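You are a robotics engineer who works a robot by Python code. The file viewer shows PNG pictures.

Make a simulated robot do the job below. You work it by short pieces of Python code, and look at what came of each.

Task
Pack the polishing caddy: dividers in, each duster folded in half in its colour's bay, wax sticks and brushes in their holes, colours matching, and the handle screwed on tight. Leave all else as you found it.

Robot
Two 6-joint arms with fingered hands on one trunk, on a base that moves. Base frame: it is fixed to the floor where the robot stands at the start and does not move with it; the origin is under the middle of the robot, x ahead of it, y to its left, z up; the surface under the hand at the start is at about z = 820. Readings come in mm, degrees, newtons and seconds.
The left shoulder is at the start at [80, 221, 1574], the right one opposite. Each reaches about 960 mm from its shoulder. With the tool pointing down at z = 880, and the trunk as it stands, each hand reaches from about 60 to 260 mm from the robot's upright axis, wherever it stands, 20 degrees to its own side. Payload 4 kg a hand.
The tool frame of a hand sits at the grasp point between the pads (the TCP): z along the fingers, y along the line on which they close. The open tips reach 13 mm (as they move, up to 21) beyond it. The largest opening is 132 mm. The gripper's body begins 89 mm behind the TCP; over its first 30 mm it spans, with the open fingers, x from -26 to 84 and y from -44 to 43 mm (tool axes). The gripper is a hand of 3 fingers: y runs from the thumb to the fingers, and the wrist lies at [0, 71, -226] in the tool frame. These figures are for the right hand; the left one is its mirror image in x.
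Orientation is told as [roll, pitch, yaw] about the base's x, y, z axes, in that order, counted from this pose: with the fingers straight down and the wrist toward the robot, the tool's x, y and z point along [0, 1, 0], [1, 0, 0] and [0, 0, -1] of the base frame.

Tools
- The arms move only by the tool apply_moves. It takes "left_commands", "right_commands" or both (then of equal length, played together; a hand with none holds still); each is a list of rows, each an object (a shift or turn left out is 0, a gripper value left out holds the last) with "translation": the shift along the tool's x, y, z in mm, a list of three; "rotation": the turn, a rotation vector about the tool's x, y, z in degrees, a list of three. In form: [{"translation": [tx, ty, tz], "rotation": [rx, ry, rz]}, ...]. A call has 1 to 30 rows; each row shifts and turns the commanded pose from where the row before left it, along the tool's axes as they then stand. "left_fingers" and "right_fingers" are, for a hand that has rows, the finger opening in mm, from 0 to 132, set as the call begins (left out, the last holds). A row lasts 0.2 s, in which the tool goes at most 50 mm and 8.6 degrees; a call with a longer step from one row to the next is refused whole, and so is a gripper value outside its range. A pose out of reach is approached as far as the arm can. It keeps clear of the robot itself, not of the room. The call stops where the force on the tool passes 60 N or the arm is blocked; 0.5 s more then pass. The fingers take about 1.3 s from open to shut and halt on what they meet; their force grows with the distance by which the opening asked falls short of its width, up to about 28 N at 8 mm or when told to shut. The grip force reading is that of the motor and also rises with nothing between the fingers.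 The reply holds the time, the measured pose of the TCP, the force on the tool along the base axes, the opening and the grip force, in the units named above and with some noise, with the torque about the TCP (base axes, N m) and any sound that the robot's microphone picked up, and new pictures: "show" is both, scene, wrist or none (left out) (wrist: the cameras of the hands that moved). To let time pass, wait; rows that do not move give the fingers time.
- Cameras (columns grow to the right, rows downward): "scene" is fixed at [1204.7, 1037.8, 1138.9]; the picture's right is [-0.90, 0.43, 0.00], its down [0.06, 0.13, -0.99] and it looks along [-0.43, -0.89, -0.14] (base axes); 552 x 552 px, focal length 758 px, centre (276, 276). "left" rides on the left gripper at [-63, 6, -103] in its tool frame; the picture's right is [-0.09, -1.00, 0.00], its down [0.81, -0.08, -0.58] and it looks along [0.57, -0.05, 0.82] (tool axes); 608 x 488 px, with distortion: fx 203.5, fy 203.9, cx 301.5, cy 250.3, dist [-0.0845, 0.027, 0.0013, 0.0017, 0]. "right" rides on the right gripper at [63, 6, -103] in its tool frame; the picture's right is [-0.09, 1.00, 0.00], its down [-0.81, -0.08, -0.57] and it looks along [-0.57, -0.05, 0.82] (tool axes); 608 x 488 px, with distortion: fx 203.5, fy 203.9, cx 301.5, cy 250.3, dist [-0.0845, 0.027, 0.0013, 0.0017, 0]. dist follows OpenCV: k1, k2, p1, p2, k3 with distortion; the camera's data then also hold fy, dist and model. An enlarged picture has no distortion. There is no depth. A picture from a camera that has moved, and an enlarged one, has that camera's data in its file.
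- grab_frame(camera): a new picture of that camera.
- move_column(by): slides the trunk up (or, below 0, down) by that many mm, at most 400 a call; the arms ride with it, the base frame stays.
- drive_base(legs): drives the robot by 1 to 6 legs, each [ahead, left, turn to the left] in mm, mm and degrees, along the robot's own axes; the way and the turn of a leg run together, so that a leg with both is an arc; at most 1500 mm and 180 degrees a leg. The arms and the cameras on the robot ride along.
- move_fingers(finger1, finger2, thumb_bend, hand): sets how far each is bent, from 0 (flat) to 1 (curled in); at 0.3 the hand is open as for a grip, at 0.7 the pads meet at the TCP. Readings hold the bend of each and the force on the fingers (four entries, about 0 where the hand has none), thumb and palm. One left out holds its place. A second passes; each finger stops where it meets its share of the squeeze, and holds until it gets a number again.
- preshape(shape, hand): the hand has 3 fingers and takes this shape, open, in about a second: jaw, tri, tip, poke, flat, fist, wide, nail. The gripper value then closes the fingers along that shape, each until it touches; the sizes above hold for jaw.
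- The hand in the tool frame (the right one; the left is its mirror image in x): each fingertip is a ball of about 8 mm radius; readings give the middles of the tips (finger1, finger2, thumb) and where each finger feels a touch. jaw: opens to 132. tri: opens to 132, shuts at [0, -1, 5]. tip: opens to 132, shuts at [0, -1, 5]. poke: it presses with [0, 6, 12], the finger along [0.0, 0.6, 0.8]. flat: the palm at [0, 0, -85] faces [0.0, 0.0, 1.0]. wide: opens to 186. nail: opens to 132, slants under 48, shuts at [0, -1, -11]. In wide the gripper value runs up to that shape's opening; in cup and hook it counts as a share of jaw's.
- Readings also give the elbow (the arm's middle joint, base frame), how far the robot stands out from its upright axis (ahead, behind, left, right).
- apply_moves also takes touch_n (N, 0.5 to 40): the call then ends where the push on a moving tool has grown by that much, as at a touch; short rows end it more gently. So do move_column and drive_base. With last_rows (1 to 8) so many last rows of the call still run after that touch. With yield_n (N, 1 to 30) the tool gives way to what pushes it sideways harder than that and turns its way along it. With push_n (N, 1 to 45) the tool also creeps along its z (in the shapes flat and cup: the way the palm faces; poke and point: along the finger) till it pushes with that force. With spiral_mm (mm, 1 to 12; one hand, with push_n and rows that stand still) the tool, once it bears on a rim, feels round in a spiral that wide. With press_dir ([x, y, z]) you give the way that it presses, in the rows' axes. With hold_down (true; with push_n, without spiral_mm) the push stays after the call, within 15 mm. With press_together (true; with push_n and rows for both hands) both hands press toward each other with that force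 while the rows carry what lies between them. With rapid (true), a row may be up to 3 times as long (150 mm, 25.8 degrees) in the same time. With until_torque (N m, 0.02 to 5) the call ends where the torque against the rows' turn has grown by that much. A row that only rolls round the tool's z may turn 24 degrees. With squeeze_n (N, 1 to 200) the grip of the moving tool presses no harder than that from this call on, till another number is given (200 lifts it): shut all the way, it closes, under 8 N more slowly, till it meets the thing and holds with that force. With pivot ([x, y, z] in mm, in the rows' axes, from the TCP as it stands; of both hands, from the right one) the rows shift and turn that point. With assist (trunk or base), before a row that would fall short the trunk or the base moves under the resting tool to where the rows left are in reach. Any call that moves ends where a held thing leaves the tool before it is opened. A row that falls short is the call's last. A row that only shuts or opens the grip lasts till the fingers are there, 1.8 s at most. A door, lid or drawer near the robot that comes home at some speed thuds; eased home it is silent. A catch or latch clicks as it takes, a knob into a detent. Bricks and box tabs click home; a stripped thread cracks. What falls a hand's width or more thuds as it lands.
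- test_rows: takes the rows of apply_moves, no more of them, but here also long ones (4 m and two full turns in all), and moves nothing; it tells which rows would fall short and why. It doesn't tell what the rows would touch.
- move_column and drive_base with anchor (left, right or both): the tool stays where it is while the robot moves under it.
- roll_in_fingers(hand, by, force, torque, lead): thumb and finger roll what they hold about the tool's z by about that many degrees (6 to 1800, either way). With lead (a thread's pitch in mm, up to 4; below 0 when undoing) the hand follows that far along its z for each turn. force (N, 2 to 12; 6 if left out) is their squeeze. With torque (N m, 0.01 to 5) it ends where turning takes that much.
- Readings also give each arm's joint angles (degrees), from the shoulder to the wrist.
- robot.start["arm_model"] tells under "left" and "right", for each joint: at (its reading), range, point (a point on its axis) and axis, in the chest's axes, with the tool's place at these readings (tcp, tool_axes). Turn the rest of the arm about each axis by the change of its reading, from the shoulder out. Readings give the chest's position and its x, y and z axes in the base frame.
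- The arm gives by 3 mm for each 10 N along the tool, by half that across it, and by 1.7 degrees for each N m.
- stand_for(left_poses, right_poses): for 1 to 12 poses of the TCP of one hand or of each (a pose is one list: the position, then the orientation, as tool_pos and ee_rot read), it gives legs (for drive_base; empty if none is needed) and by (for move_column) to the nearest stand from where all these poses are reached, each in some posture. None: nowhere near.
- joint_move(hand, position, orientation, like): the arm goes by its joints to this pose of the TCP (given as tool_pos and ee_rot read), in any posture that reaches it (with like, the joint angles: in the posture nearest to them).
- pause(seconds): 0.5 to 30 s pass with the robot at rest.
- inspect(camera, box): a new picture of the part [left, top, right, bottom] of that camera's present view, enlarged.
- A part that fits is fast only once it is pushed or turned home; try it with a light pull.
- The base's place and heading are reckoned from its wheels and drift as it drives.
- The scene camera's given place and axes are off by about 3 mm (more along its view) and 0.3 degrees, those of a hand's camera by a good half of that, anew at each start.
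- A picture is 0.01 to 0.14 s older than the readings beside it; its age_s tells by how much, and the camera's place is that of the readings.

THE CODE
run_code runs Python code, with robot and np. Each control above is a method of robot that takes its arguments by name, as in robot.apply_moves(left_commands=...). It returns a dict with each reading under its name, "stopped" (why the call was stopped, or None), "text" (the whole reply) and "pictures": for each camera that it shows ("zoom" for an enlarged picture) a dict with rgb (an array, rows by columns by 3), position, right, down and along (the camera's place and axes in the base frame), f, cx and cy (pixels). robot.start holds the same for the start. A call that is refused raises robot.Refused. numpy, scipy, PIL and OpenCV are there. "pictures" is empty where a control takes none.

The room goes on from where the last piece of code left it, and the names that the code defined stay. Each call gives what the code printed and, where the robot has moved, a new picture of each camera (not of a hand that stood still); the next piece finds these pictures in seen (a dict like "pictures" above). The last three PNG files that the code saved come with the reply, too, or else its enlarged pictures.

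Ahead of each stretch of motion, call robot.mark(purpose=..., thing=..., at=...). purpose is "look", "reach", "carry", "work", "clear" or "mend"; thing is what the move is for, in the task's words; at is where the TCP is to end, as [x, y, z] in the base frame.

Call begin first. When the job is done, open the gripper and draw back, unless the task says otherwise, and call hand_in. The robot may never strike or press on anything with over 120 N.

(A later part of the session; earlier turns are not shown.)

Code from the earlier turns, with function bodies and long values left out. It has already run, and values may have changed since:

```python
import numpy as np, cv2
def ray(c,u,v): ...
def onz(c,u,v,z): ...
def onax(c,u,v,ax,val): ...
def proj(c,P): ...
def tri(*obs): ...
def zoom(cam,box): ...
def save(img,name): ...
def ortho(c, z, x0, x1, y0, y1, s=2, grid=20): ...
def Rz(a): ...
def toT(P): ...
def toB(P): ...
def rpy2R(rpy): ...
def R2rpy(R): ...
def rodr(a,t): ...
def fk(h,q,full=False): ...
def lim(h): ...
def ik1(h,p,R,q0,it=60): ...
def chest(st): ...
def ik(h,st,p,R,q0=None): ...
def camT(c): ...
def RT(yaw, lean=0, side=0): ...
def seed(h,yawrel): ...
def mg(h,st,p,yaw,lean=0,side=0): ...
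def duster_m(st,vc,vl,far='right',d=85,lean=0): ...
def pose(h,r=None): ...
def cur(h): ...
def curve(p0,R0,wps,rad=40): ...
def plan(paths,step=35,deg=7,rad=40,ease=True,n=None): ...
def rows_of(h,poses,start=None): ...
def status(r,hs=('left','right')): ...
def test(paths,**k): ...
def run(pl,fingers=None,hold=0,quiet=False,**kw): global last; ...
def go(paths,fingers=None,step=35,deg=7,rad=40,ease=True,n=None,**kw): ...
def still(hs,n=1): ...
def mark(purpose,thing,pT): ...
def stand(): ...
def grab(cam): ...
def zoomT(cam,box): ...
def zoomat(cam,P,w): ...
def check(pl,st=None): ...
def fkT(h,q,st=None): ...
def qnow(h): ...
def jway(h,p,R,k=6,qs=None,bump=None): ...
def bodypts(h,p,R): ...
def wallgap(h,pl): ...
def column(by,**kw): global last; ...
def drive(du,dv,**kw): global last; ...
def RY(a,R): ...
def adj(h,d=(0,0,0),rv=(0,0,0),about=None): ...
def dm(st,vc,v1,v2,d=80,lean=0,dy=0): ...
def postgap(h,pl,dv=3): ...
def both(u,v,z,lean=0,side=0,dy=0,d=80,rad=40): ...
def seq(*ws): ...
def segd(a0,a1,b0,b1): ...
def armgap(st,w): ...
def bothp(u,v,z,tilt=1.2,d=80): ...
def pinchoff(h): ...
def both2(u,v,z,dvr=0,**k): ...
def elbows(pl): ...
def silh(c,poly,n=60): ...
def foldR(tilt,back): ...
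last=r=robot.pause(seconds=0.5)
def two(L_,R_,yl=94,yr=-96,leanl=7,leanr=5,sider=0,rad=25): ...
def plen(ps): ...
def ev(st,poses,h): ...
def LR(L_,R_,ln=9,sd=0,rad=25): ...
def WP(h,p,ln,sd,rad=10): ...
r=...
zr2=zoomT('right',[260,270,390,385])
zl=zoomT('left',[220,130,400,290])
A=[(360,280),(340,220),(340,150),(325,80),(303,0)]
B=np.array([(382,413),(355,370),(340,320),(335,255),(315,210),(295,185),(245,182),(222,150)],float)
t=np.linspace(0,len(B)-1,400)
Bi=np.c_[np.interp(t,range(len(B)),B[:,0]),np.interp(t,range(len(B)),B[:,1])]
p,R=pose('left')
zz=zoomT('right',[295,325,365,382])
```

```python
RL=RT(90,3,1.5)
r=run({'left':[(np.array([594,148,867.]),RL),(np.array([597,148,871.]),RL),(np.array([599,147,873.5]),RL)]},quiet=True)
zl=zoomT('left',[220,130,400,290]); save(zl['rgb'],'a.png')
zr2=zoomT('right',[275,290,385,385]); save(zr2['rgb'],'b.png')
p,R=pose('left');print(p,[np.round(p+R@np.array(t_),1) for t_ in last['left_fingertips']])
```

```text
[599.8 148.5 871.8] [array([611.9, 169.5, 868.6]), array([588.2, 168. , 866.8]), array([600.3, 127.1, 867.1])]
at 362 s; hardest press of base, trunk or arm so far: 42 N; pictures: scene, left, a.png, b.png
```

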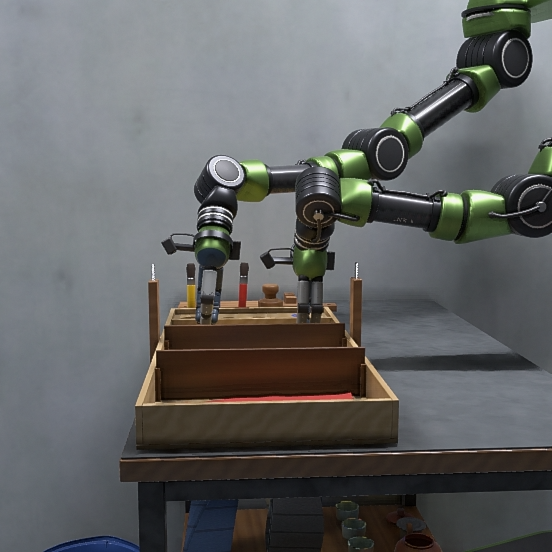

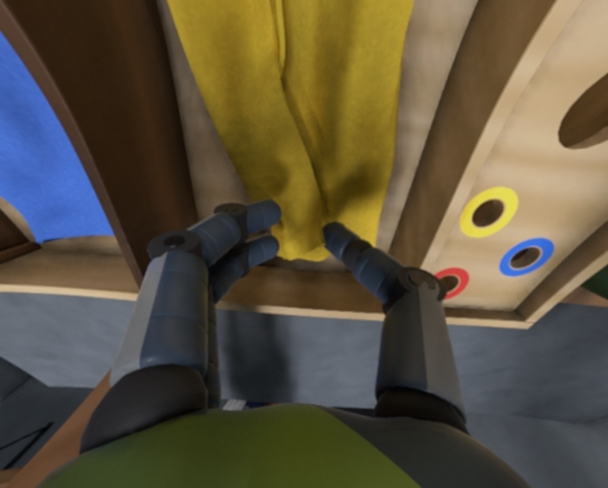

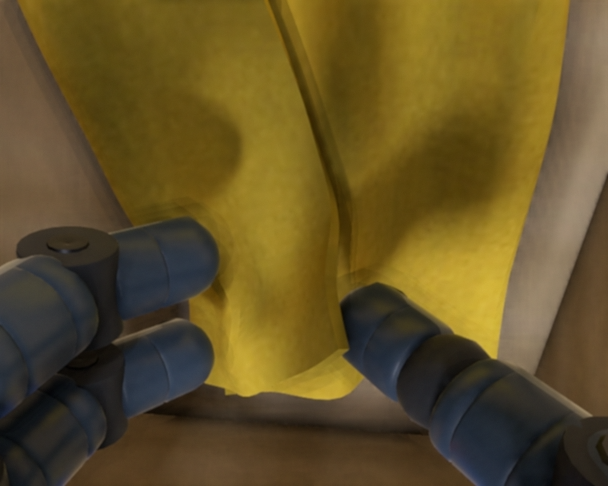

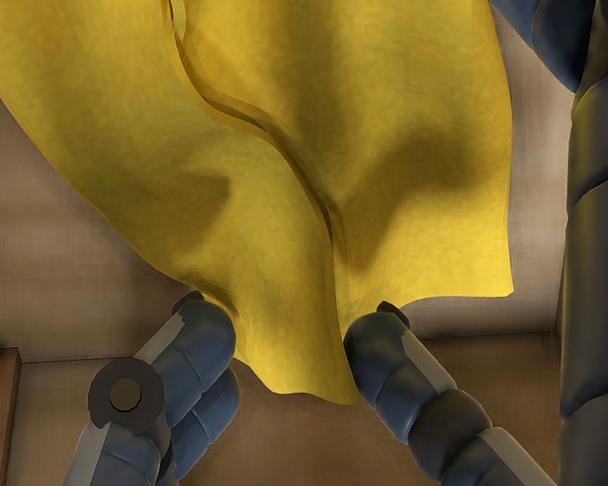

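```python
print('hem near corner',tri((zl,346,350),(zr2,359,402)))
print('hem near edge',tri((zl,268,392),(zr2,280,393)))
for z_ in (850,860,870): print(z_,onz(zl,330,398,z_).round(1))
A=[(340,290),(336,230),(325,170),(300,80),(272,0)]
B=np.array([(359,402),(345,350),(334,300),(328,245),(305,190),(270,145),(215,120),(180,70)],float)
t=np.linspace(0,len(B)-1,400);Bi=np.c_[np.interp(t,range(len(B)),B[:,0]),np.interp(t,range(len(B)),B[:,1])]
for a_ in A:
    rs=[tri((zl,*a_),(zr2,*b_)) for b_ in Bi];k=int(np.argmin([x[1][0] for x in rs]));print(a_,rs[k],Bi[k].round())
zs=zoomT('scene',[285,295,335,335]); save(zs['rgb'],'a.png')
```

```text
hem near corner (array([600.5, 133.1, 878.3]), array([0.6, 0.6]))
hem near edge (array([578.9, 148.3, 863.2]), array([0.7, 0.7]))
850 [569.8 131.1 850. ]
860 [576.6 132.6 860. ]
870 [583.4 134.1 870. ]
(340, 290) (array([605.7, 134.6, 861.9]), array([0., 0.])) [338. 317.]
(336, 230) (array([613.1, 135.6, 845.5]), array([0., 0.])) [323. 233.]
(325, 170) (array([625.3, 139.6, 841.9]), array([0., 0.])) [303. 188.]
(300, 80) (array([643. , 147.2, 844.1]), array([0., 0.])) [269. 145.]
(272, 0) (array([656.3, 153.9, 851.6]), array([0., 0.])) [238. 131.]
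at 362 s; hardest press of base, trunk or arm so far: 42 N; pictures: a.png
```

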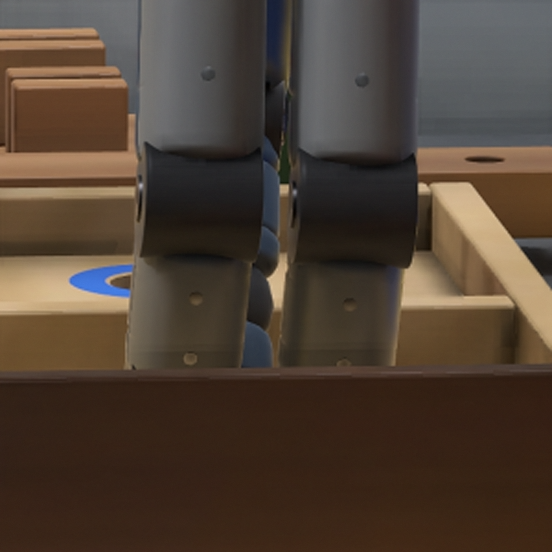

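```python
r=run({'left':[(np.array([596.5,147.5,872.]),RL),(np.array([594,146.5,870.]),RL)]},quiet=True)
r=run(still(['left'],3),fingers={'left':0})
print(r['left_fingertips'])
r=go({'left':[(np.array([598,152,897.]),RT(90,5,0))]},step=8)
print(r['left_fingertips'])
zl=zoomT('left',[220,130,400,290]); save(zl['rgb'],'a.png')
zr2=zoomT('right',[230,240,410,400]); save(zr2['rgb'],'b.png')
c=grab('right');save(c['rgb'],'c.png')
```

```text
left T [593.8 148.7 868.2] rpy [-3.2 -1.7 90. ] F [ 0.6 -0.7 -0.6] M [-5. -1. -1.] w 0.3 gf 28.1 q [-20.  34.  65.  39. -96.  92.]  err [-0.2  2.2 -1.8] [ 0.2 -0.2 -0. ]
t 365.0 stopped None chest z 1370.0 ["left joints allow a turn about the tool's z of: [40.0, -80.0]", 'hardest press of base, trunk or arm so far: 42 N']
[[-12.5, 6.7, 6.2], [12.2, 3.5, 5.3], [0.3, -3.6, 4.4]]
left T [597.7 153.5 895.9] rpy [-4.8 -0.4 90.1] F [1.4 0.  0.5] M [5. 1. 0.] w 0.3 gf 28.0 q [-19.  34.  70.  40. -99.  93.]  err [-0.3  1.5 -1.1] [0.4 0.2 0.1]
t 366.7 stopped None chest z 1370.0 ["left joints allow a turn about the tool's z of: [30.0, -80.0]", 'hardest press of base, trunk or arm so far: 42 N']
[[-12.8, 5.1, 5.7], [12.2, 3.5, 5.3], [0.3, -3.6, 4.4]]
at 367 s; hardest press of base, trunk or arm so far: 42 N; pictures: scene, left, a.png, b.png, c.png
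```

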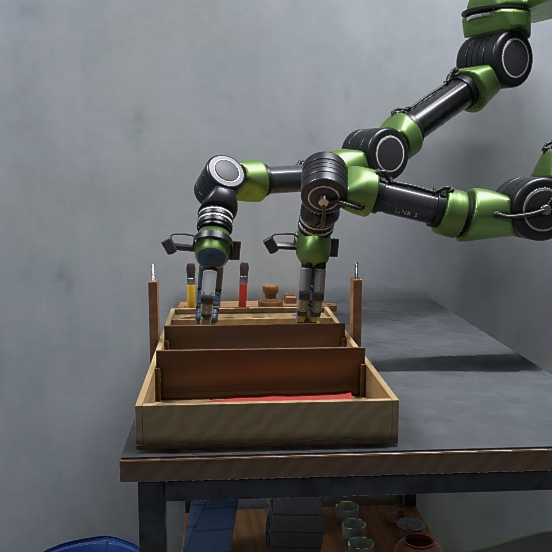

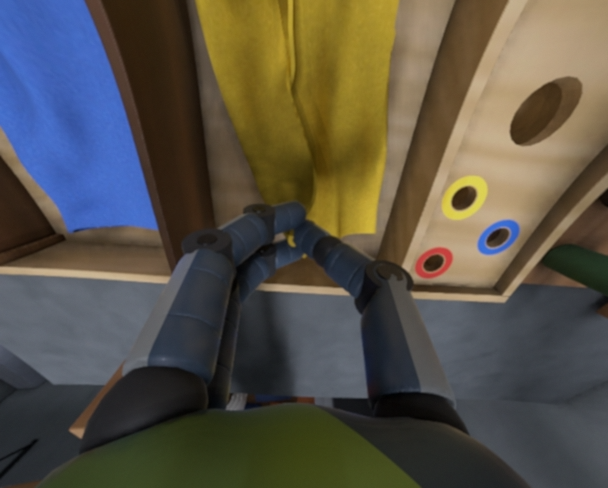

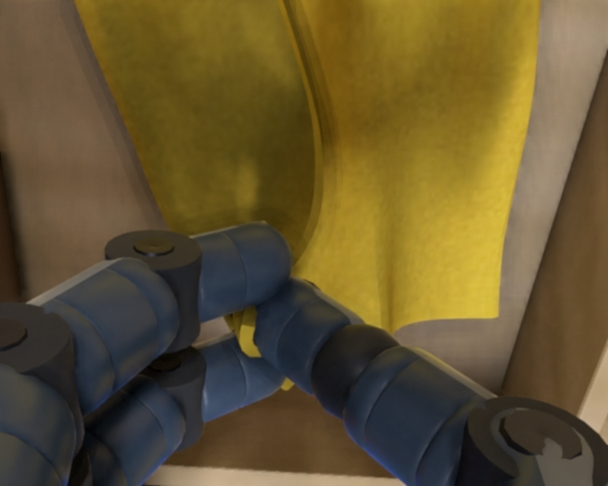

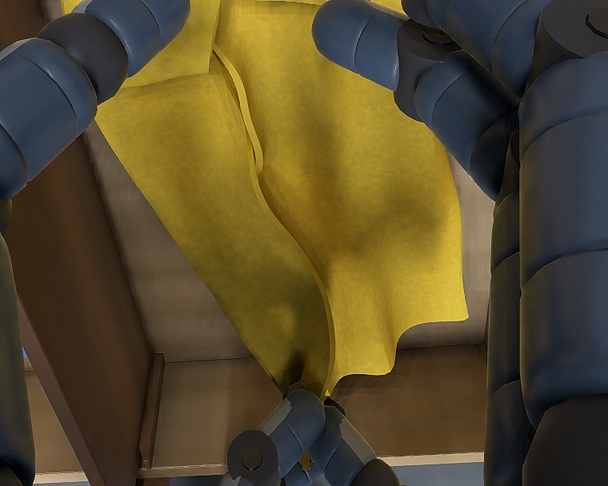

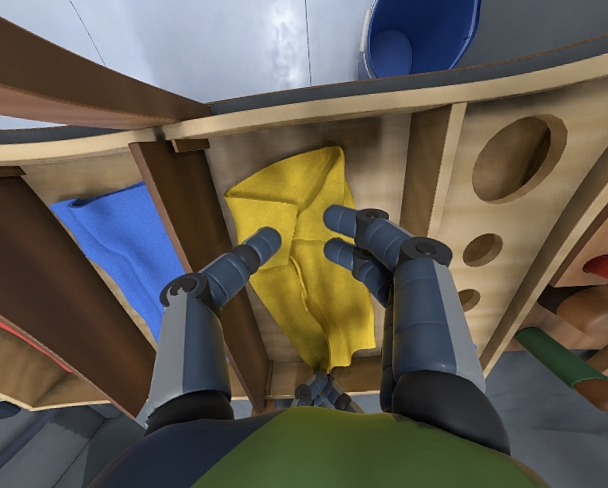

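```python
mark('mend','yellow duster',(590,150,975))
W={'left':[(np.array([590,150,975.]),RT(90,14,0))]}
pl=plan(W,step=12);check(pl);print(postgap('left',pl))
r=run(pl)
c=grab('right');save(c['rgb'],'a.png')
zs=zoomT('scene',[190,235,350,335]); save(zs['rgb'],'b.png')
```

```text
left [16, 16, 15, 14, 14, 13, 13, 12, 12] q end [ -19.   30.   88.   42. -103.   97.]
[42, 43, 43, 41, 40, 39, 39, 40, 41]
left T [589.3 151.1 973.6] rpy [-13.8  -0.2  90.1] F [ 0.2 -0.  -0.4] M [3. 0. 1.] w 0.3 gf 27.8 q [ -19.   30.   89.   42. -103.   97.]  err [-0.7  1.1 -1.4] [0.2 0.2 0.1]
t 369.0 stopped None chest z 1370.0 ["left joints allow a turn about the tool's z of: [20.0, -80.0]", 'hardest press of base, trunk or arm so far: 42 N']
at 369 s; hardest press of base, trunk or arm so far: 42 N; pictures: scene, left, a.png, b.png
```

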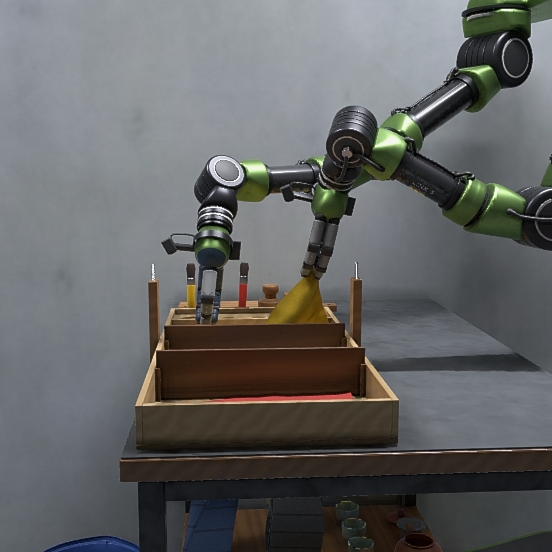

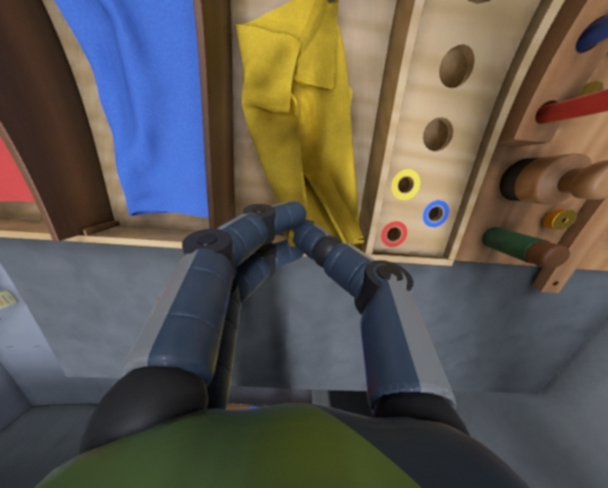

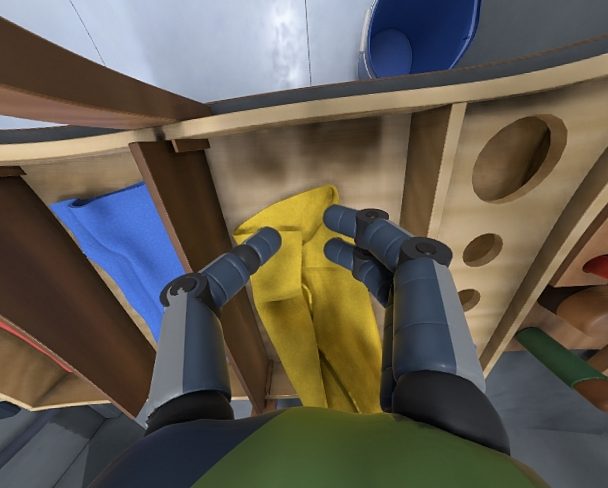

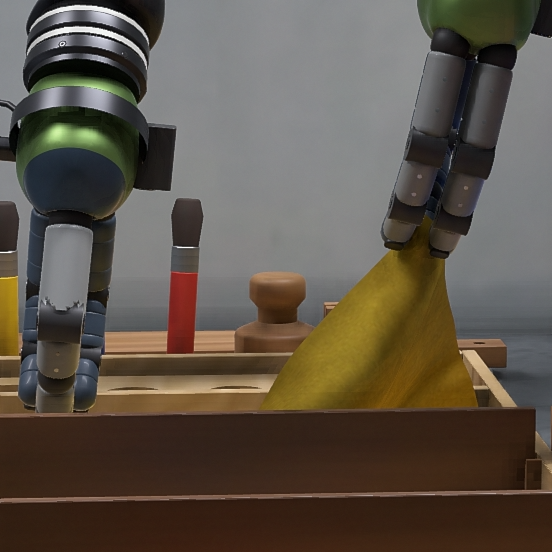

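```python
mark('mend','yellow duster',(590,150,1180))
r=column(205)
zs=zoomT('scene',[220,130,420,335]); save(zs['rgb'],'a.png')
zr=zoomT('right',[220,220,400,400]); save(zr['rgb'],'b.png')
zl=zoomT('left',[210,130,410,300]); save(zl['rgb'],'c.png')
```

```text
left T [ 590.   151.  1178.8] rpy [-13.8  -0.3  90. ] F [0.  0.  0.1] M [2. 1. 0.] w 0.3 gf 27.7 q [ -19.   30.   89.   42. -103.   97.]  err [-0.   1.  -1.2] [0.3 0.2 0. ]
right T [ 769.9  160.3 1097.7] rpy [  5.8  -0.2 -90.3] F [ 0.5 -0.4  0.1] M [ 5. -1.  1.] w 26.0 gf 0.0 q [ -6.  53.  35.  35. -66. 108.]  err [ 1.9  0.3 -2.3] [-0.2  0.2 -0.3]
t 372.4 stopped None chest z 1574.8 ['hardest press of base, trunk or arm so far: 42 N']
at 373 s; hardest press of base, trunk or arm so far: 42 N; pictures: scene, right, left, a.png, b.png, c.png
```

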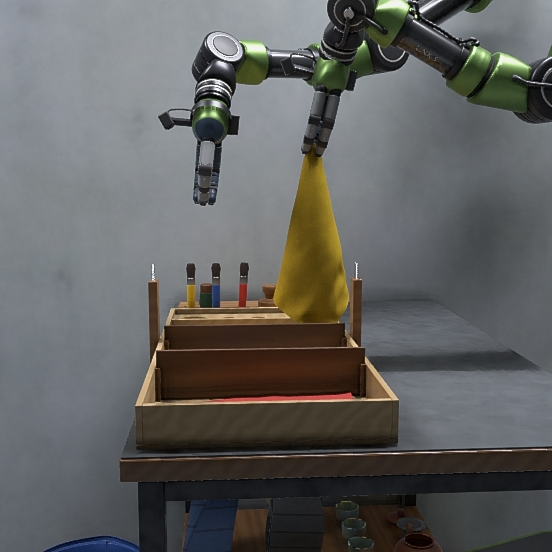

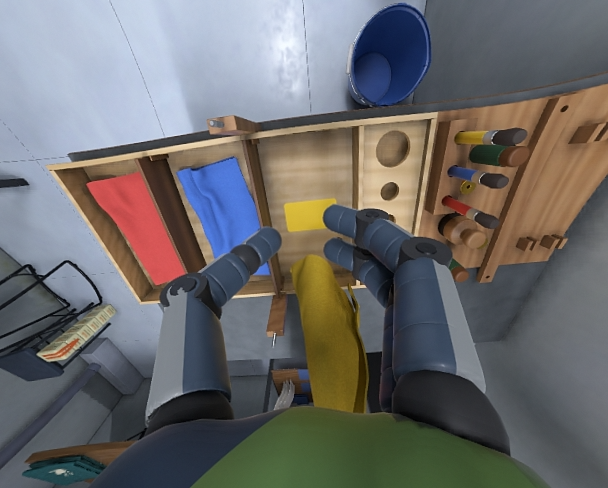

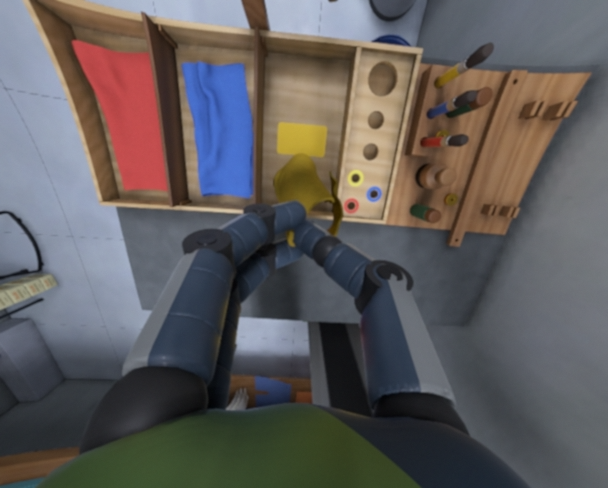

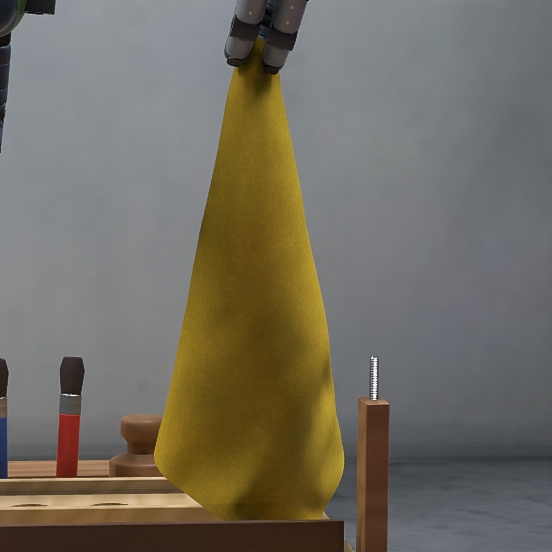

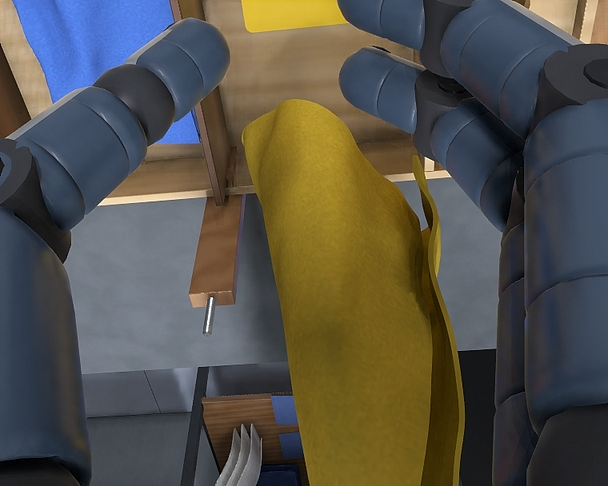

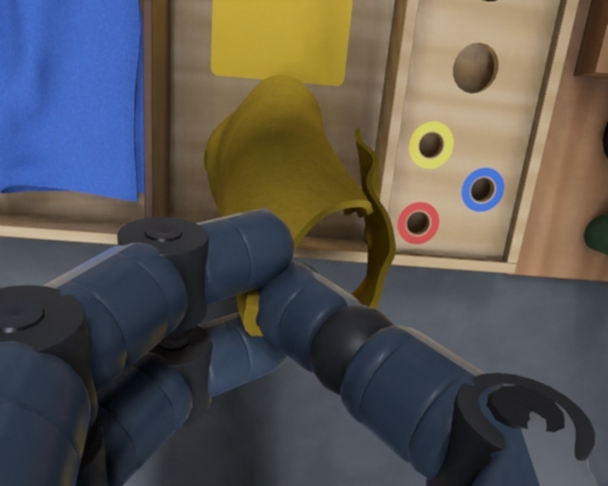

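```python
print('D',tri((zl,357,130),(zr,414,155)))
print('B?',tri((zl,368,210),(zr,417,222)))
A=[(374,155),(368,185),(383,210),(393,240),(388,275),(378,305)]
B=np.array([(414,155),(422,185),(436,215),(434,260),(447,310),(457,370),(462,430),(460,485)],float)
t=np.linspace(0,len(B)-1,400);Bi=np.c_[np.interp(t,range(len(B)),B[:,0]),np.interp(t,range(len(B)),B[:,1])]
for a_ in A:
    rs=[tri((zl,*a_),(zr,*b_)) for b_ in Bi];k=int(np.argmin([x[1][0] for x in rs]));print(a_,rs[k],Bi[k].round())
am=robot.start['arm_model']
for h in('left','right'):
    print(h,[ (j['range'] if isinstance(j,dict) else j) for j in (am[h]['joints'] if 'joints' in am[h] else am[h].values())])
z1=zoomT('right',[325,265,385,375]); save(z1['rgb'],'a.png')
z2=zoomT('left',[300,155,360,245]); save(z2['rgb'],'b.png')
```

```text
D (array([629.7, 104.2, 964.2]), array([5., 5.]))
B? (array([588.2,  98.7, 975.1]), array([0.1, 0.1]))
(374, 155) (array([616.7,  95.4, 950.4]), array([0., 0.])) [415. 158.]
(368, 185) (array([597.7,  90.7, 923.7]), array([1., 1.])) [414. 155.]
(383, 210) (array([587. ,  86.8, 958.1]), array([0., 0.])) [430. 202.]
(393, 240) (array([ 582.7,   95.9, 1034.1]), array([0., 0.])) [448. 315.]
(388, 275) (array([ 560.3,   89.7, 1009.6]), array([0., 0.])) [445. 302.]
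(378, 305) (array([505.6,  62.6, 878.2]), array([0., 0.])) [433. 208.]
left [[5.23, 44.16, 0.0, 32.17, -3.79, -116.04, -5.74], [[-107.0, 107.0], [-66.0, 124.0], [0.0, 0.0], [2.0, 147.0], [-164.0, 164.0], [-115.0, 115.0], [-172.0, 172.0]], [[73.8, 221.1, 104.0], [74.2, 221.1, 0.4], [152.6, 228.2, -80.0], [362.4, 247.3, -241.1], [459.6, 256.2, -303.5], [684.8, 276.8, -357.7], [640.1, 276.8, -411.5]], [[-0.0037, 0.0001, 1.0], [0.0911, -0.9958, 0.0005], [0.0, 0.0, 0.0], [0.0911, -0.9958, 0.0005], [-0.9685, -0.0885, 0.2328], [0.0756, -0.9951, -0.0638], [0.6384, -0.0008, 0.7697]], [False, False, False, False, False, False, False], [615.4, 276.8, -583.7], [[0.0013, 1.0, 0.0], [1.0, -0.0013, 0.0058], [0.0058, -0.0001, -1.0]]]
right [[10.7, 39.44, 0.0, 37.35, -7.6, -115.96, -11.6], [[-107.0, 107.0], [-66.0, 124.0], [0.0, 0.0], [2.0, 147.0], [-164.0, 164.0], [-115.0, 115.0], [-172.0, 172.0]], [[73.8, -220.6, 104.1], [74.2, -220.6, 0.4], [144.8, -233.9, -86.2], [338.1, -270.3, -264.1], [434.5, -288.5, -325.7], [657.1, -330.6, -378.0], [612.5, -330.6, -431.9]], [[0.0037, -0.0001, -1.0], [-0.1857, -0.9826, -0.0005], [0.0, 0.0, 0.0], [-0.1857, -0.9826, -0.0005], [0.9574, -0.1808, -0.225], [-0.1548, -0.9796, 0.1284], [-0.6381, 0.0, -0.7699]], [False, False, False, False, False, False, False], [587.8, -330.6, -604.0], [[0.0, 1.0, -0.0001], [1.0, 0.0, 0.0061], [0.0061, -0.0001, -1.0]]]
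at 377 s; hardest press of base, trunk or arm so far: 42 N; pictures: a.png, b.png
```

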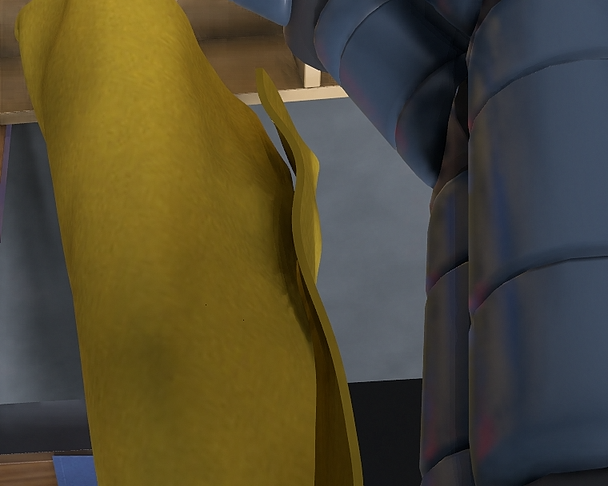

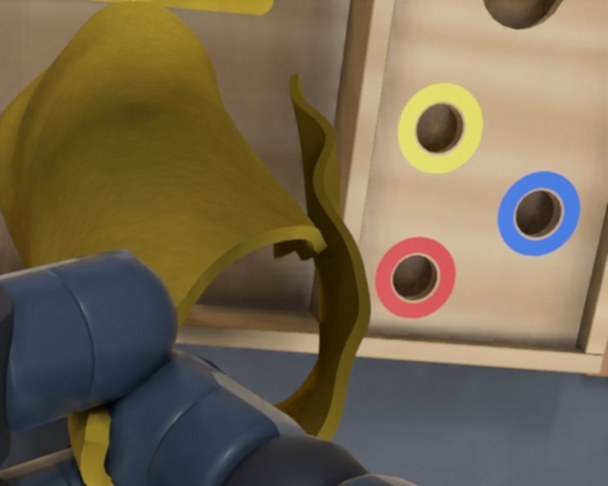

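```python
print('D',tri((z1,260,68),(z2,296,76)))
def sweep(h,p,yaws,ln=0,sd=0,st=None,q=None):
    q=qnow(h) if q is None else q;out=[]
    for y in yaws:
        q,e,m=ik(h,st or stand(),np.array(p,float),RT(y,ln,sd),q);out.append((y,round(m) if e<1 else -round(e),int(q[5]),int(q[4])))
    print(h,p,ln,sd,out)
sweep('left',(590,150,1178),range(90,290,15),14)
sweep('left',(590,150,1178),range(90,-110,-15),45)
sweep('right',(620,100,1000),range(-90,-290,-15),0)
sweep('right',(620,100,1000),range(-90,110,15),0)
sweep('right',(620,100,1000),range(-90,110,15),20)
for ln in (0,-20,-35,-45,-55):
    q,e,m=ik('right',stand(),np.array([615,100,975.]),RT(-90,ln),qnow('right'));print(ln,round(e,1),round(m),q.round())
```

```text
D (array([635. , 111.2, 973.8]), array([0.8, 0.8]))
left (590, 150, 1178) 14 0 [(90, 12, 97, -102), (105, 21, 109, -94), (120, 29, 121, -85), (135, 37, 135, -78), (150, 22, 150, -72), (165, 5, 167, -68), (180, -48, 172, -67), (195, -113, 172, -70), (210, -173, 172, -76), (225, -225, 172, -82), (240, -274, 172, -89), (255, -322, 172, -95), (270, -373, 172, -100), (285, -437, 172, -99)]
left (590, 150, 1178) 45 0 [(90, 36, 75, -78), (75, 26, 65, -88), (60, 18, 55, -97), (45, 10, 44, -104), (30, 4, 31, -110), (15, 0, 18, -114), (0, -9, 4, -115), (-15, -6, -9, -115), (-30, 2, -23, -113), (-45, 6, -36, -108), (-60, 13, -47, -102), (-75, 21, -58, -94), (-90, 30, -68, -85), (-105, 40, -78, -75)]
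right (620, 100, 1000) 0 0 [(-90, 40, 114, -74), (-105, 42, 129, -67), (-120, 25, 147, -60), (-135, 6, 166, -56), (-150, -57, 172, -56), (-165, -133, 172, -59), (-180, -201, 172, -65), (-195, -264, 172, -70), (-210, -333, 172, -73), (-225, -396, 172, -71), (-240, -465, 172, -74), (-255, -492, 172, -91), (-270, -512, 172, -85), (-285, -543, 172, -89)]
right (620, 100, 1000) 0 0 [(-90, 40, 114, -74), (-75, 32, 100, -83), (-60, 24, 87, -91), (-45, 17, 74, -98), (-30, 10, 61, -104), (-15, 6, 47, -109), (0, 4, 32, -111), (15, 3, 18, -111), (30, 5, 4, -110), (45, 4, -9, -110), (60, 3, -23, -111), (75, 4, -37, -110), (90, 7, -52, -107), (105, 12, -66, -102)]
right (620, 100, 1000) 20 0 [(-90, 55, 109, -60), (-75, 45, 96, -70), (-60, 35, 84, -79), (-45, 26, 73, -88), (-30, 18, 61, -96), (-15, 12, 50, -103), (0, 7, 37, -108), (15, 3, 24, -111), (30, 1, 11, -113), (45, 1, -2, -114), (60, 2, -15, -112), (75, 5, -29, -109), (90, 10, -42, -104), (105, 16, -54, -98)]
0 0.0 43 [ -7.  22.  67.  36. -72. 113.]
-20 0.0 36 [ -3.  38.  38.  45. -78. 112.]
-35 38.0 0 [ -1.  55.   2.  50. -77. 106.]
-45 73.9 0 [ -0.  55.   2.  50. -85. 111.]
-55 110.0 0 [  1.  54.   2.  51. -92. 115.]
at 377 s; hardest press of base, trunk or arm so far: 42 N; pictures: none, as the robot has not moved
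```

```python
Rp=RT(-82,-24,15)
tgt=np.array([616,103,980.])
for d_ in (0,40,85):
    q,e,m=ik('right',stand(),tgt-Rp[:,2]*d_,Rp,qnow('right'));print(d_,round(e,1),round(m),q.round())
pre=tgt-Rp[:,2]*80+[22,-14,0];print(pre)
pl=plan({'right':[(pre,Rp)]},step=25,deg=6);check(pl)
```

```text
0 3.5 8 [  2.  50.  10.  62. -81.  84.]
40 0.0 26 [  3.  44.  28.  61. -88.  94.]
85 0.0 22 [  5.  44.  35.  60. -93. 100.]
[ 670.5   70.1 1050.6]
right [35, 36, 36, 35, 31, 26, 18, 9] q end [  6.  56.  11.  60. -88.  88.]
at 377 s; hardest press of base, trunk or arm so far: 42 N; pictures: none, as the robot has not moved
```

```python
Rp=RT(-84,-17,21)
for d_ in (0,40,85):
    q,e,m=ik('right',stand(),tgt-Rp[:,2]*d_,Rp,qnow('right'));print(d_,round(e,1),round(m),q.round())
pre=tgt-Rp[:,2]*70+[24,-12,0];print(pre)
pl=plan({'right':[(pre,Rp)]},step=25,deg=6);check(pl)
mark('mend','yellow duster',tgt)
r=run(pl)
zr=zoomT('right',[200,130,420,330]); save(zr['rgb'],'a.png')
z2=zoomT('left',[285,140,385,250]); save(z2['rgb'],'b.png')
```

```text
0 0.0 32 [  3.  33.  41.  65. -83.  91.]
40 0.0 27 [  5.  32.  49.  64. -88.  97.]
85 0.0 23 [  7.  32.  56.  64. -92. 102.]
[ 660.5   67.  1042.5]
right [36, 39, 40, 37, 34, 31, 28, 25, 24] q end [  8.  37.  46.  64. -91.  96.]
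right T [ 660.9   66.6 1041.2] rpy [-14.9  22.8 -84.1] F [-0.8 -0.6 -0.3] M [ 4. -1. -1.] w 26.0 gf 0.2 q [  8.  37.  46.  64. -91.  97.]  err [ 0.4 -0.4 -1.3] [ 0.1  0.2 -0.2]
t 379.5 stopped None chest z 1574.3 ["right joints allow a turn about the tool's z of: [60.0, -20.0]", 'hardest press of base, trunk or arm so far: 42 N']
at 379 s; hardest press of base, trunk or arm so far: 42 N; pictures: scene, right, a.png, b.png
```

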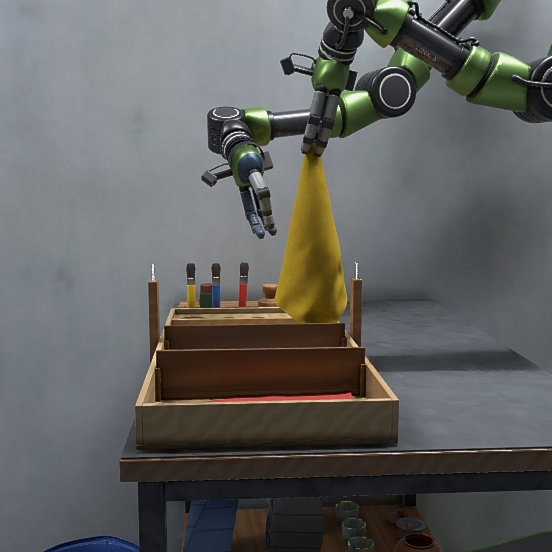

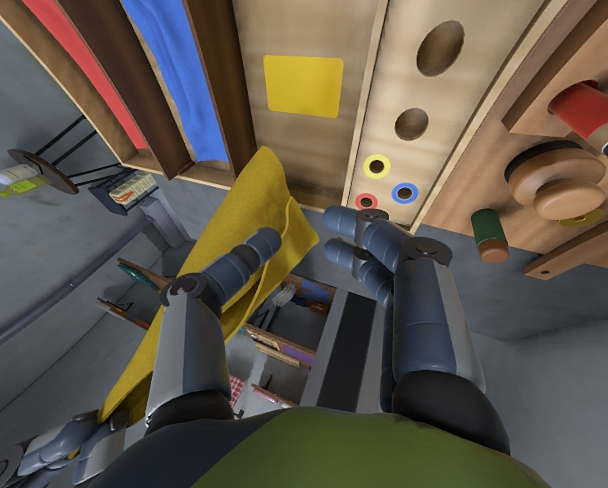

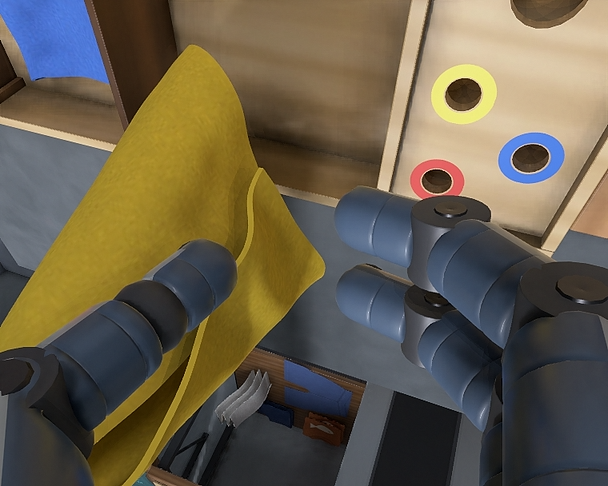

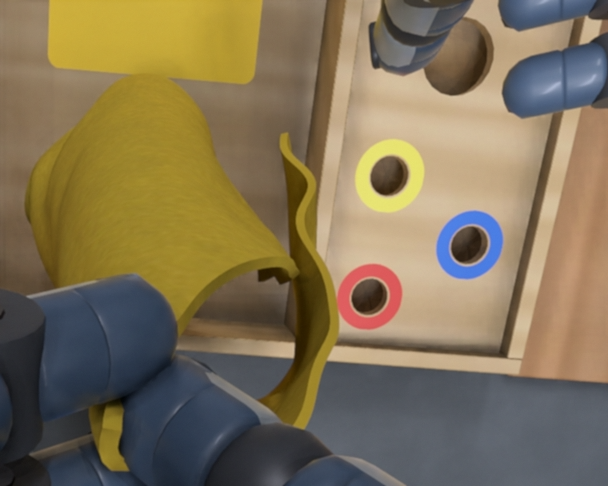

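```python
print('D',tri((zr,260,168),(z2,284,134)))
B=np.array([(260,168),(251,190),(250,215),(249,240),(240,260),(203,325),(196,350),(182,390),(160,435),(130,482)],float)
t=np.linspace(0,len(B)-1,400);Bi=np.c_[np.interp(t,range(len(B)),B[:,0]),np.interp(t,range(len(B)),B[:,1])]
for a_ in [(288,152),(302,168),(311,185),(303,205),(302,225),(318,260),(331,300),(325,350),(310,390)]:
    rs=[tri((z2,*a_),(zr,*b_)) for b_ in Bi];k=int(np.argmin([x[1][0] for x in rs]));print(a_,rs[k],Bi[k].round())
print('flank', [tri((z2,215,160),(zr,x,y)) for x,y in [(248,135),(243,110)]])
```

```text
D (array([635.3, 105.1, 975.1]), array([1.6, 1.6]))
(288, 152) (array([630.6, 104.8, 978.2]), array([0., 0.])) [255. 179.]
(302, 168) (array([626. , 101.5, 991.1]), array([0., 0.])) [250. 211.]
(311, 185) (array([621.1,  99.1, 998.2]), array([0., 0.])) [249. 233.]
(303, 205) (array([614.8, 100.5, 996.7]), array([0., 0.])) [248. 241.]
(302, 225) (array([ 609.1,  101.8, 1007.3]), array([0., 0.])) [235. 268.]
(318, 260) (array([ 602.1,  102.1, 1041.1]), array([0., 0.])) [197. 345.]
(331, 300) (array([ 594.1,  101.4, 1061.9]), array([0., 0.])) [175. 404.]
(325, 350) (array([ 584.1,  104.9, 1079.4]), array([0., 0.])) [147. 455.]
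(310, 390) (array([ 575.5,  108.8, 1087.2]), array([0., 0.])) [131. 480.]
flank [(array([624.9, 125.3, 942.5]), array([1.4, 1.4])), (array([627.9, 128.1, 933.4]), array([3.2, 3.2]))]
at 379 s; hardest press of base, trunk or arm so far: 42 N; pictures: none, as the robot has not moved
```

```python
Rp=RT(-86,-17,20)
W={'right':[(np.array([655,102,1005.]),Rp,15),(np.array([618,101,984.]),Rp)]}
r=go(W,fingers={'right':22},step=10)
zr=zoomT('right',[220,150,400,320]); save(zr['rgb'],'a.png')
z2=zoomT('left',[285,140,385,250]); save(z2['rgb'],'b.png')
```

```text
right T [617.7 100.1 983.8] rpy [-15.6  21.1 -86. ] F [-0.8  0.  -0.3] M [-1.  2.  2.] w 22.7 gf 0.1 q [  3.  33.  44.  64. -82.  95.]  err [-0.3 -0.9 -0.2] [-0.   0.  -0.1]
t 382.3 stopped None chest z 1574.3 ["right joints allow a turn about the tool's z of: [60.0, -20.0]", 'hardest press of base, trunk or arm so far: 42 N']
at 383 s; hardest press of base, trunk or arm so far: 42 N; pictures: scene, right, a.png, b.png
```

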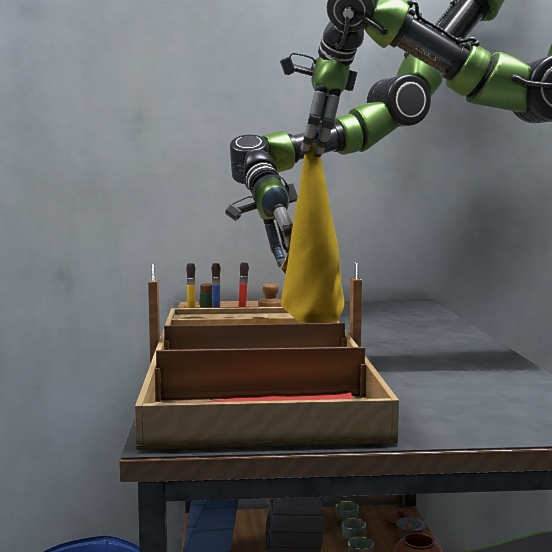

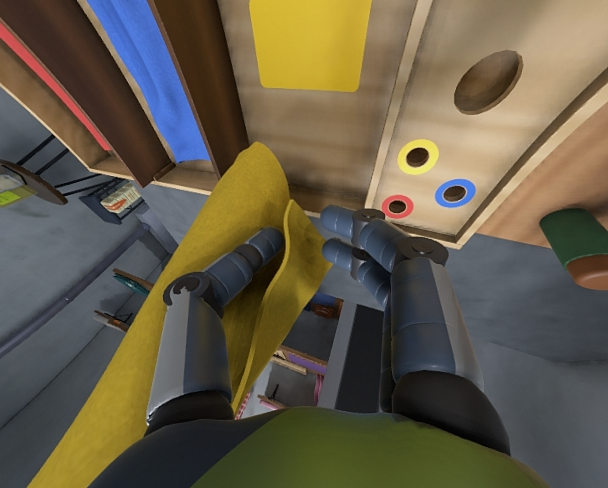

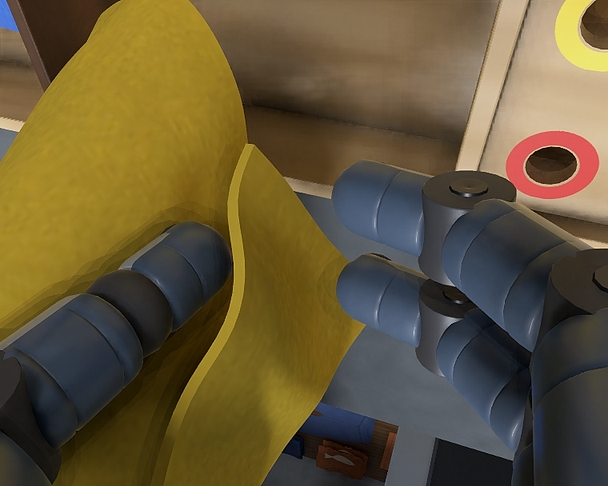

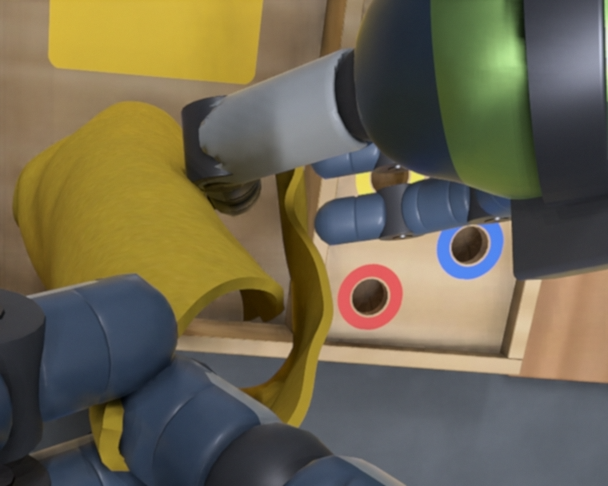

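```python
r=run(still(['right'],3),fingers={'right':0});print(r['right_fingertips'])
W={'right':[(np.array([700,105,1020.]),RT(-88,-8,12),40),(np.array([765,120,1085.]),RT(-90,2,5),40),(np.array([785,130,1125.]),RT(-90,8,0))],
   'left':[(np.array([588,148,1178.]),RT(90,13,0),40),(np.array([583,138,1155.]),RT(92,10,0),40),(np.array([578,132,1125.]),RT(95,8,0))]}
pl=plan(W,step=16,deg=4);check(pl)
print([round(np.linalg.norm(a_[0]-b_[0])) for a_,b_ in zip(pl['left'],pl['right'])])
```

```text
right T [617.5 100.1 983.5] rpy [-15.6  21.1 -86. ] F [ 0.2  0.8 -0.8] M [ 0. -1. -1.] w 0.0 gf 28.2 q [  3.  33.  44.  64. -82.  95.]  err [-0.5 -0.9 -0.5] [-0.   0.  -0.1]
t 384.5 stopped None chest z 1574.3 ["right joints allow a turn about the tool's z of: [60.0, -20.0]", 'hardest press of base, trunk or arm so far: 42 N']
[[12.4, 1.6, 6.0], [-11.5, 4.1, 6.2], [0.4, -7.4, 4.4]]
right [33, 34, 35, 36, 37, 38, 38, 37, 38, 38, 38, 39, 40, 40, 41, 42, 42] q end [ -3.  50.  44.  34. -72. 108.]
left [12, 12, 12, 12, 12, 12, 12, 12, 12, 13, 13, 14, 14, 15, 16, 17, 18] q end [-21.  28.  83.  41. -97. 101.]
[202, 200, 197, 196, 195, 194, 192, 191, 189, 188, 189, 190, 193, 196, 200, 204, 207]
at 385 s; hardest press of base, trunk or arm so far: 42 N; pictures: scene, right
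```

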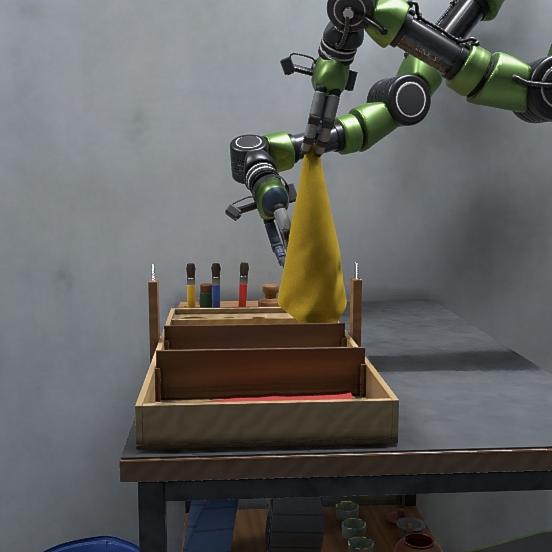

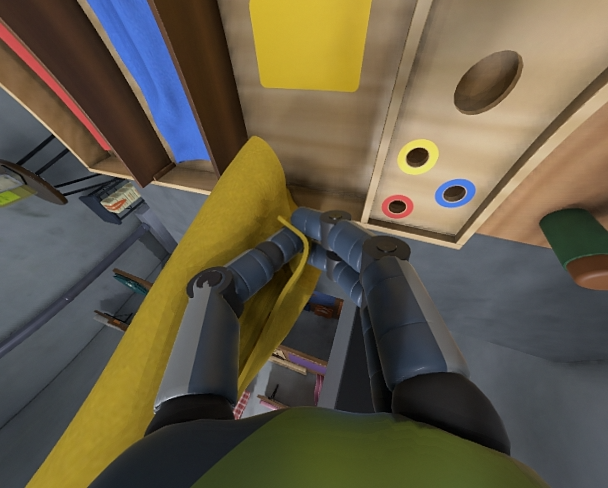

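```python
W['right'][2]=(np.array([779,130,1125.]),RT(-90,8,0))
mark('mend','yellow duster',(779,130,1125))
r=go(W,step=16,deg=4)
zs=zoomT('scene',[170,140,370,335]); save(zs['rgb'],'a.png')
```

```text
right T [ 779.2  131.3 1123.9] rpy [  7.7  -0.1 -90.1] F [-2.7  0.4 -0.2] M [-2. -1. -2.] w 0.0 gf 28.1 q [ -4.  48.  48.  34. -73. 109.]  err [ 0.2  1.3 -1.1] [-0.1  0.3 -0.1]
left T [ 578.8  132.  1123.7] rpy [-8.3  0.6 95.1] F [ 3.4 -0.2  0.6] M [-1. -4.  4.] w 0.3 gf 28.2 q [-21.  28.  83.  40. -97. 101.]  err [ 0.8 -0.  -1.3] [ 0.1 -0.3  0.2]
t 388.5 stopped None chest z 1574.3 ["left joints allow a turn about the tool's z of: [30.0, -70.0]", "right joints allow a turn about the tool's z of: [50.0, -20.0]", 'hardest press of base, trunk or arm so far: 42 N']
at 389 s; hardest press of base, trunk or arm so far: 42 N; pictures: scene, right, left, a.png
```

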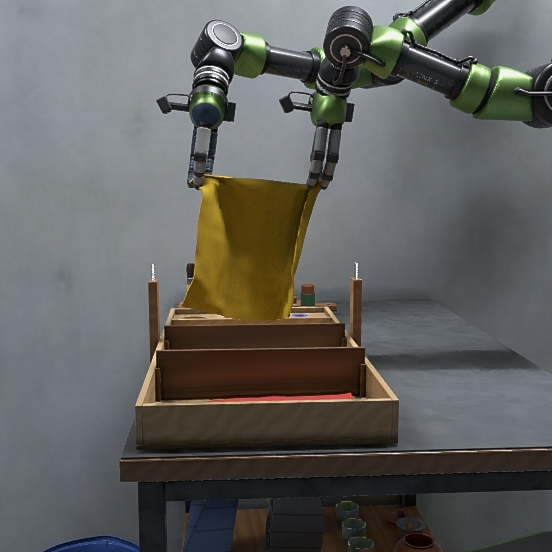

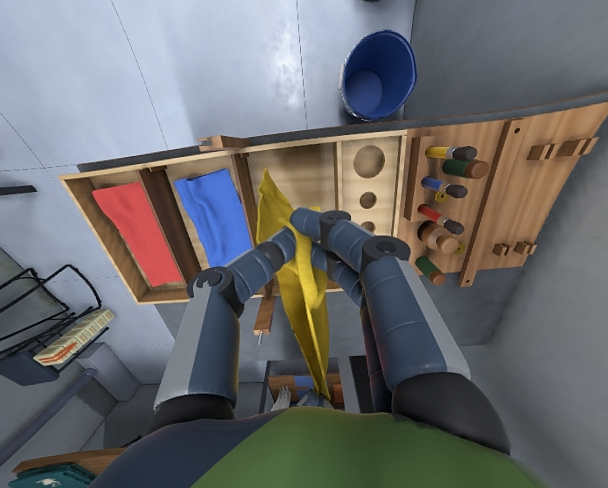

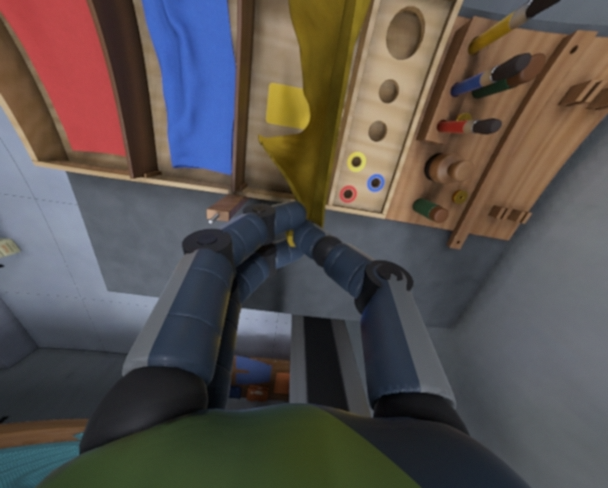

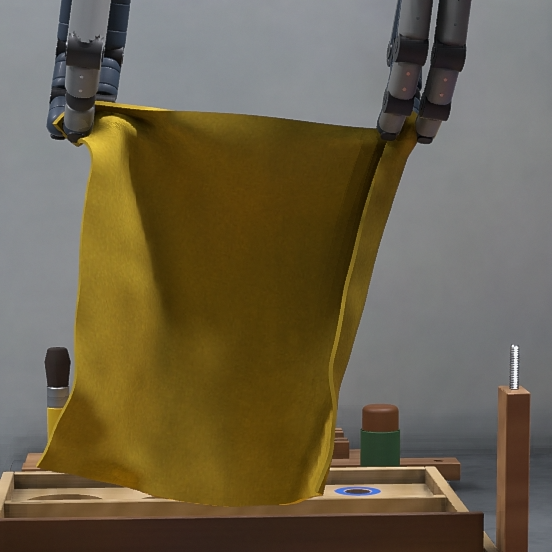

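```python
def curt(uL,vL,z,phi,yl,yr,ll=8,lr=8,S=197,rad=30):
    L_=np.array([uL,vL,z*1.]);R_=L_+S*np.array([np.cos(np.radians(phi)),np.sin(np.radians(phi)),0])
    return {'left':(L_,RT(yl,ll),rad),'right':(R_,RT(yr,lr),rad)}
ws=[curt(579-84*s,132+26*s,1124+12*np.sin(np.pi*s),-90*s,95+65*s,-90-42*s,8+6*s,8+4*s,S=196+6*s) for s in np.linspace(0,1,7)[1:]]
pl=plan(seq(*ws),step=22,deg=5);qs=check(pl)
print([round(np.linalg.norm(a_[0]-b_[0])) for a_,b_ in zip(pl['left'],pl['right'])]);print(postgap('left',pl))
for cz in (1574,1500):
  for h in('left','right'):
    q=qs[h];o=[]
    for u_,z_ in ((500,1062),(465,1042),(400,975),(330,905),(275,850),(264,838)):
        w=curt(u_,158,z_,-90,160,-132,14,12,S=205)[h]
        q,e,m=ik(h,stand()[:3]+(cz,),w[0],w[1],q);o.append((round(m) if e<1 else -round(e),q.round().astype(int).tolist()))
    print(cz,h,o)
```

```text
right [41, 40, 38, 37, 36, 35, 35, 34, 34, 34, 34, 33, 31, 27, 24, 21, 18, 16, 15] q end [ -5. -13. 132.  10. -71. 157.]
left [18, 20, 22, 24, 26, 28, 30, 32, 33, 35, 36, 33, 30, 27, 23, 20, 16, 13, 12] q end [-23.   3. 114.  13. -66. 160.]
[200, 198, 196, 196, 196, 196, 197, 197, 197, 198, 198, 198, 199, 199, 199, 200, 200, 201, 202]
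[126, 126, 125, 124, 124, 123, 122, 122, 121, 120, 118, 117, 115, 114, 112, 111, 109, 108, 108]
1574 left [(15, [-23, 1, 106, 14, -56, 157]), (16, [-23, -5, 109, 15, -53, 156]), (20, [-24, -15, 107, 18, -41, 152]), (28, [-24, -23, 101, 24, -28, 144]), (38, [-25, -28, 94, 37, -17, 130]), (38, [-25, -28, 92, 42, -15, 125])]
1574 right [(18, [-4, -16, 124, 11, -61, 154]), (15, [-8, -21, 124, 9, -55, 157]), (3, [-18, -30, 119, 0, -40, 169]), (-134, [-39, -33, 110, -29, -34, 172]), (-278, [-69, -27, 100, -49, -50, 172]), (-299, [-74, -25, 97, -51, -53, 172])]
1500 left [(12, [-23, 4, 115, 13, -68, 160]), (12, [-23, -2, 119, 13, -65, 160]), (15, [-24, -15, 119, 14, -53, 157]), (20, [-24, -26, 116, 18, -39, 152]), (27, [-25, -32, 110, 23, -27, 145]), (29, [-25, -33, 108, 25, -25, 143])]
1500 right [(14, [-4, -12, 133, 10, -74, 156]), (12, [-8, -18, 135, 8, -69, 159]), (3, [-18, -30, 131, 0, -53, 169]), (-100, [-37, -36, 124, -22, -42, 172]), (-231, [-65, -33, 115, -43, -54, 172]), (-252, [-70, -31, 113, -45, -57, 172])]
at 389 s; hardest press of base, trunk or arm so far: 42 N; pictures: none, as the robot has not moved
```

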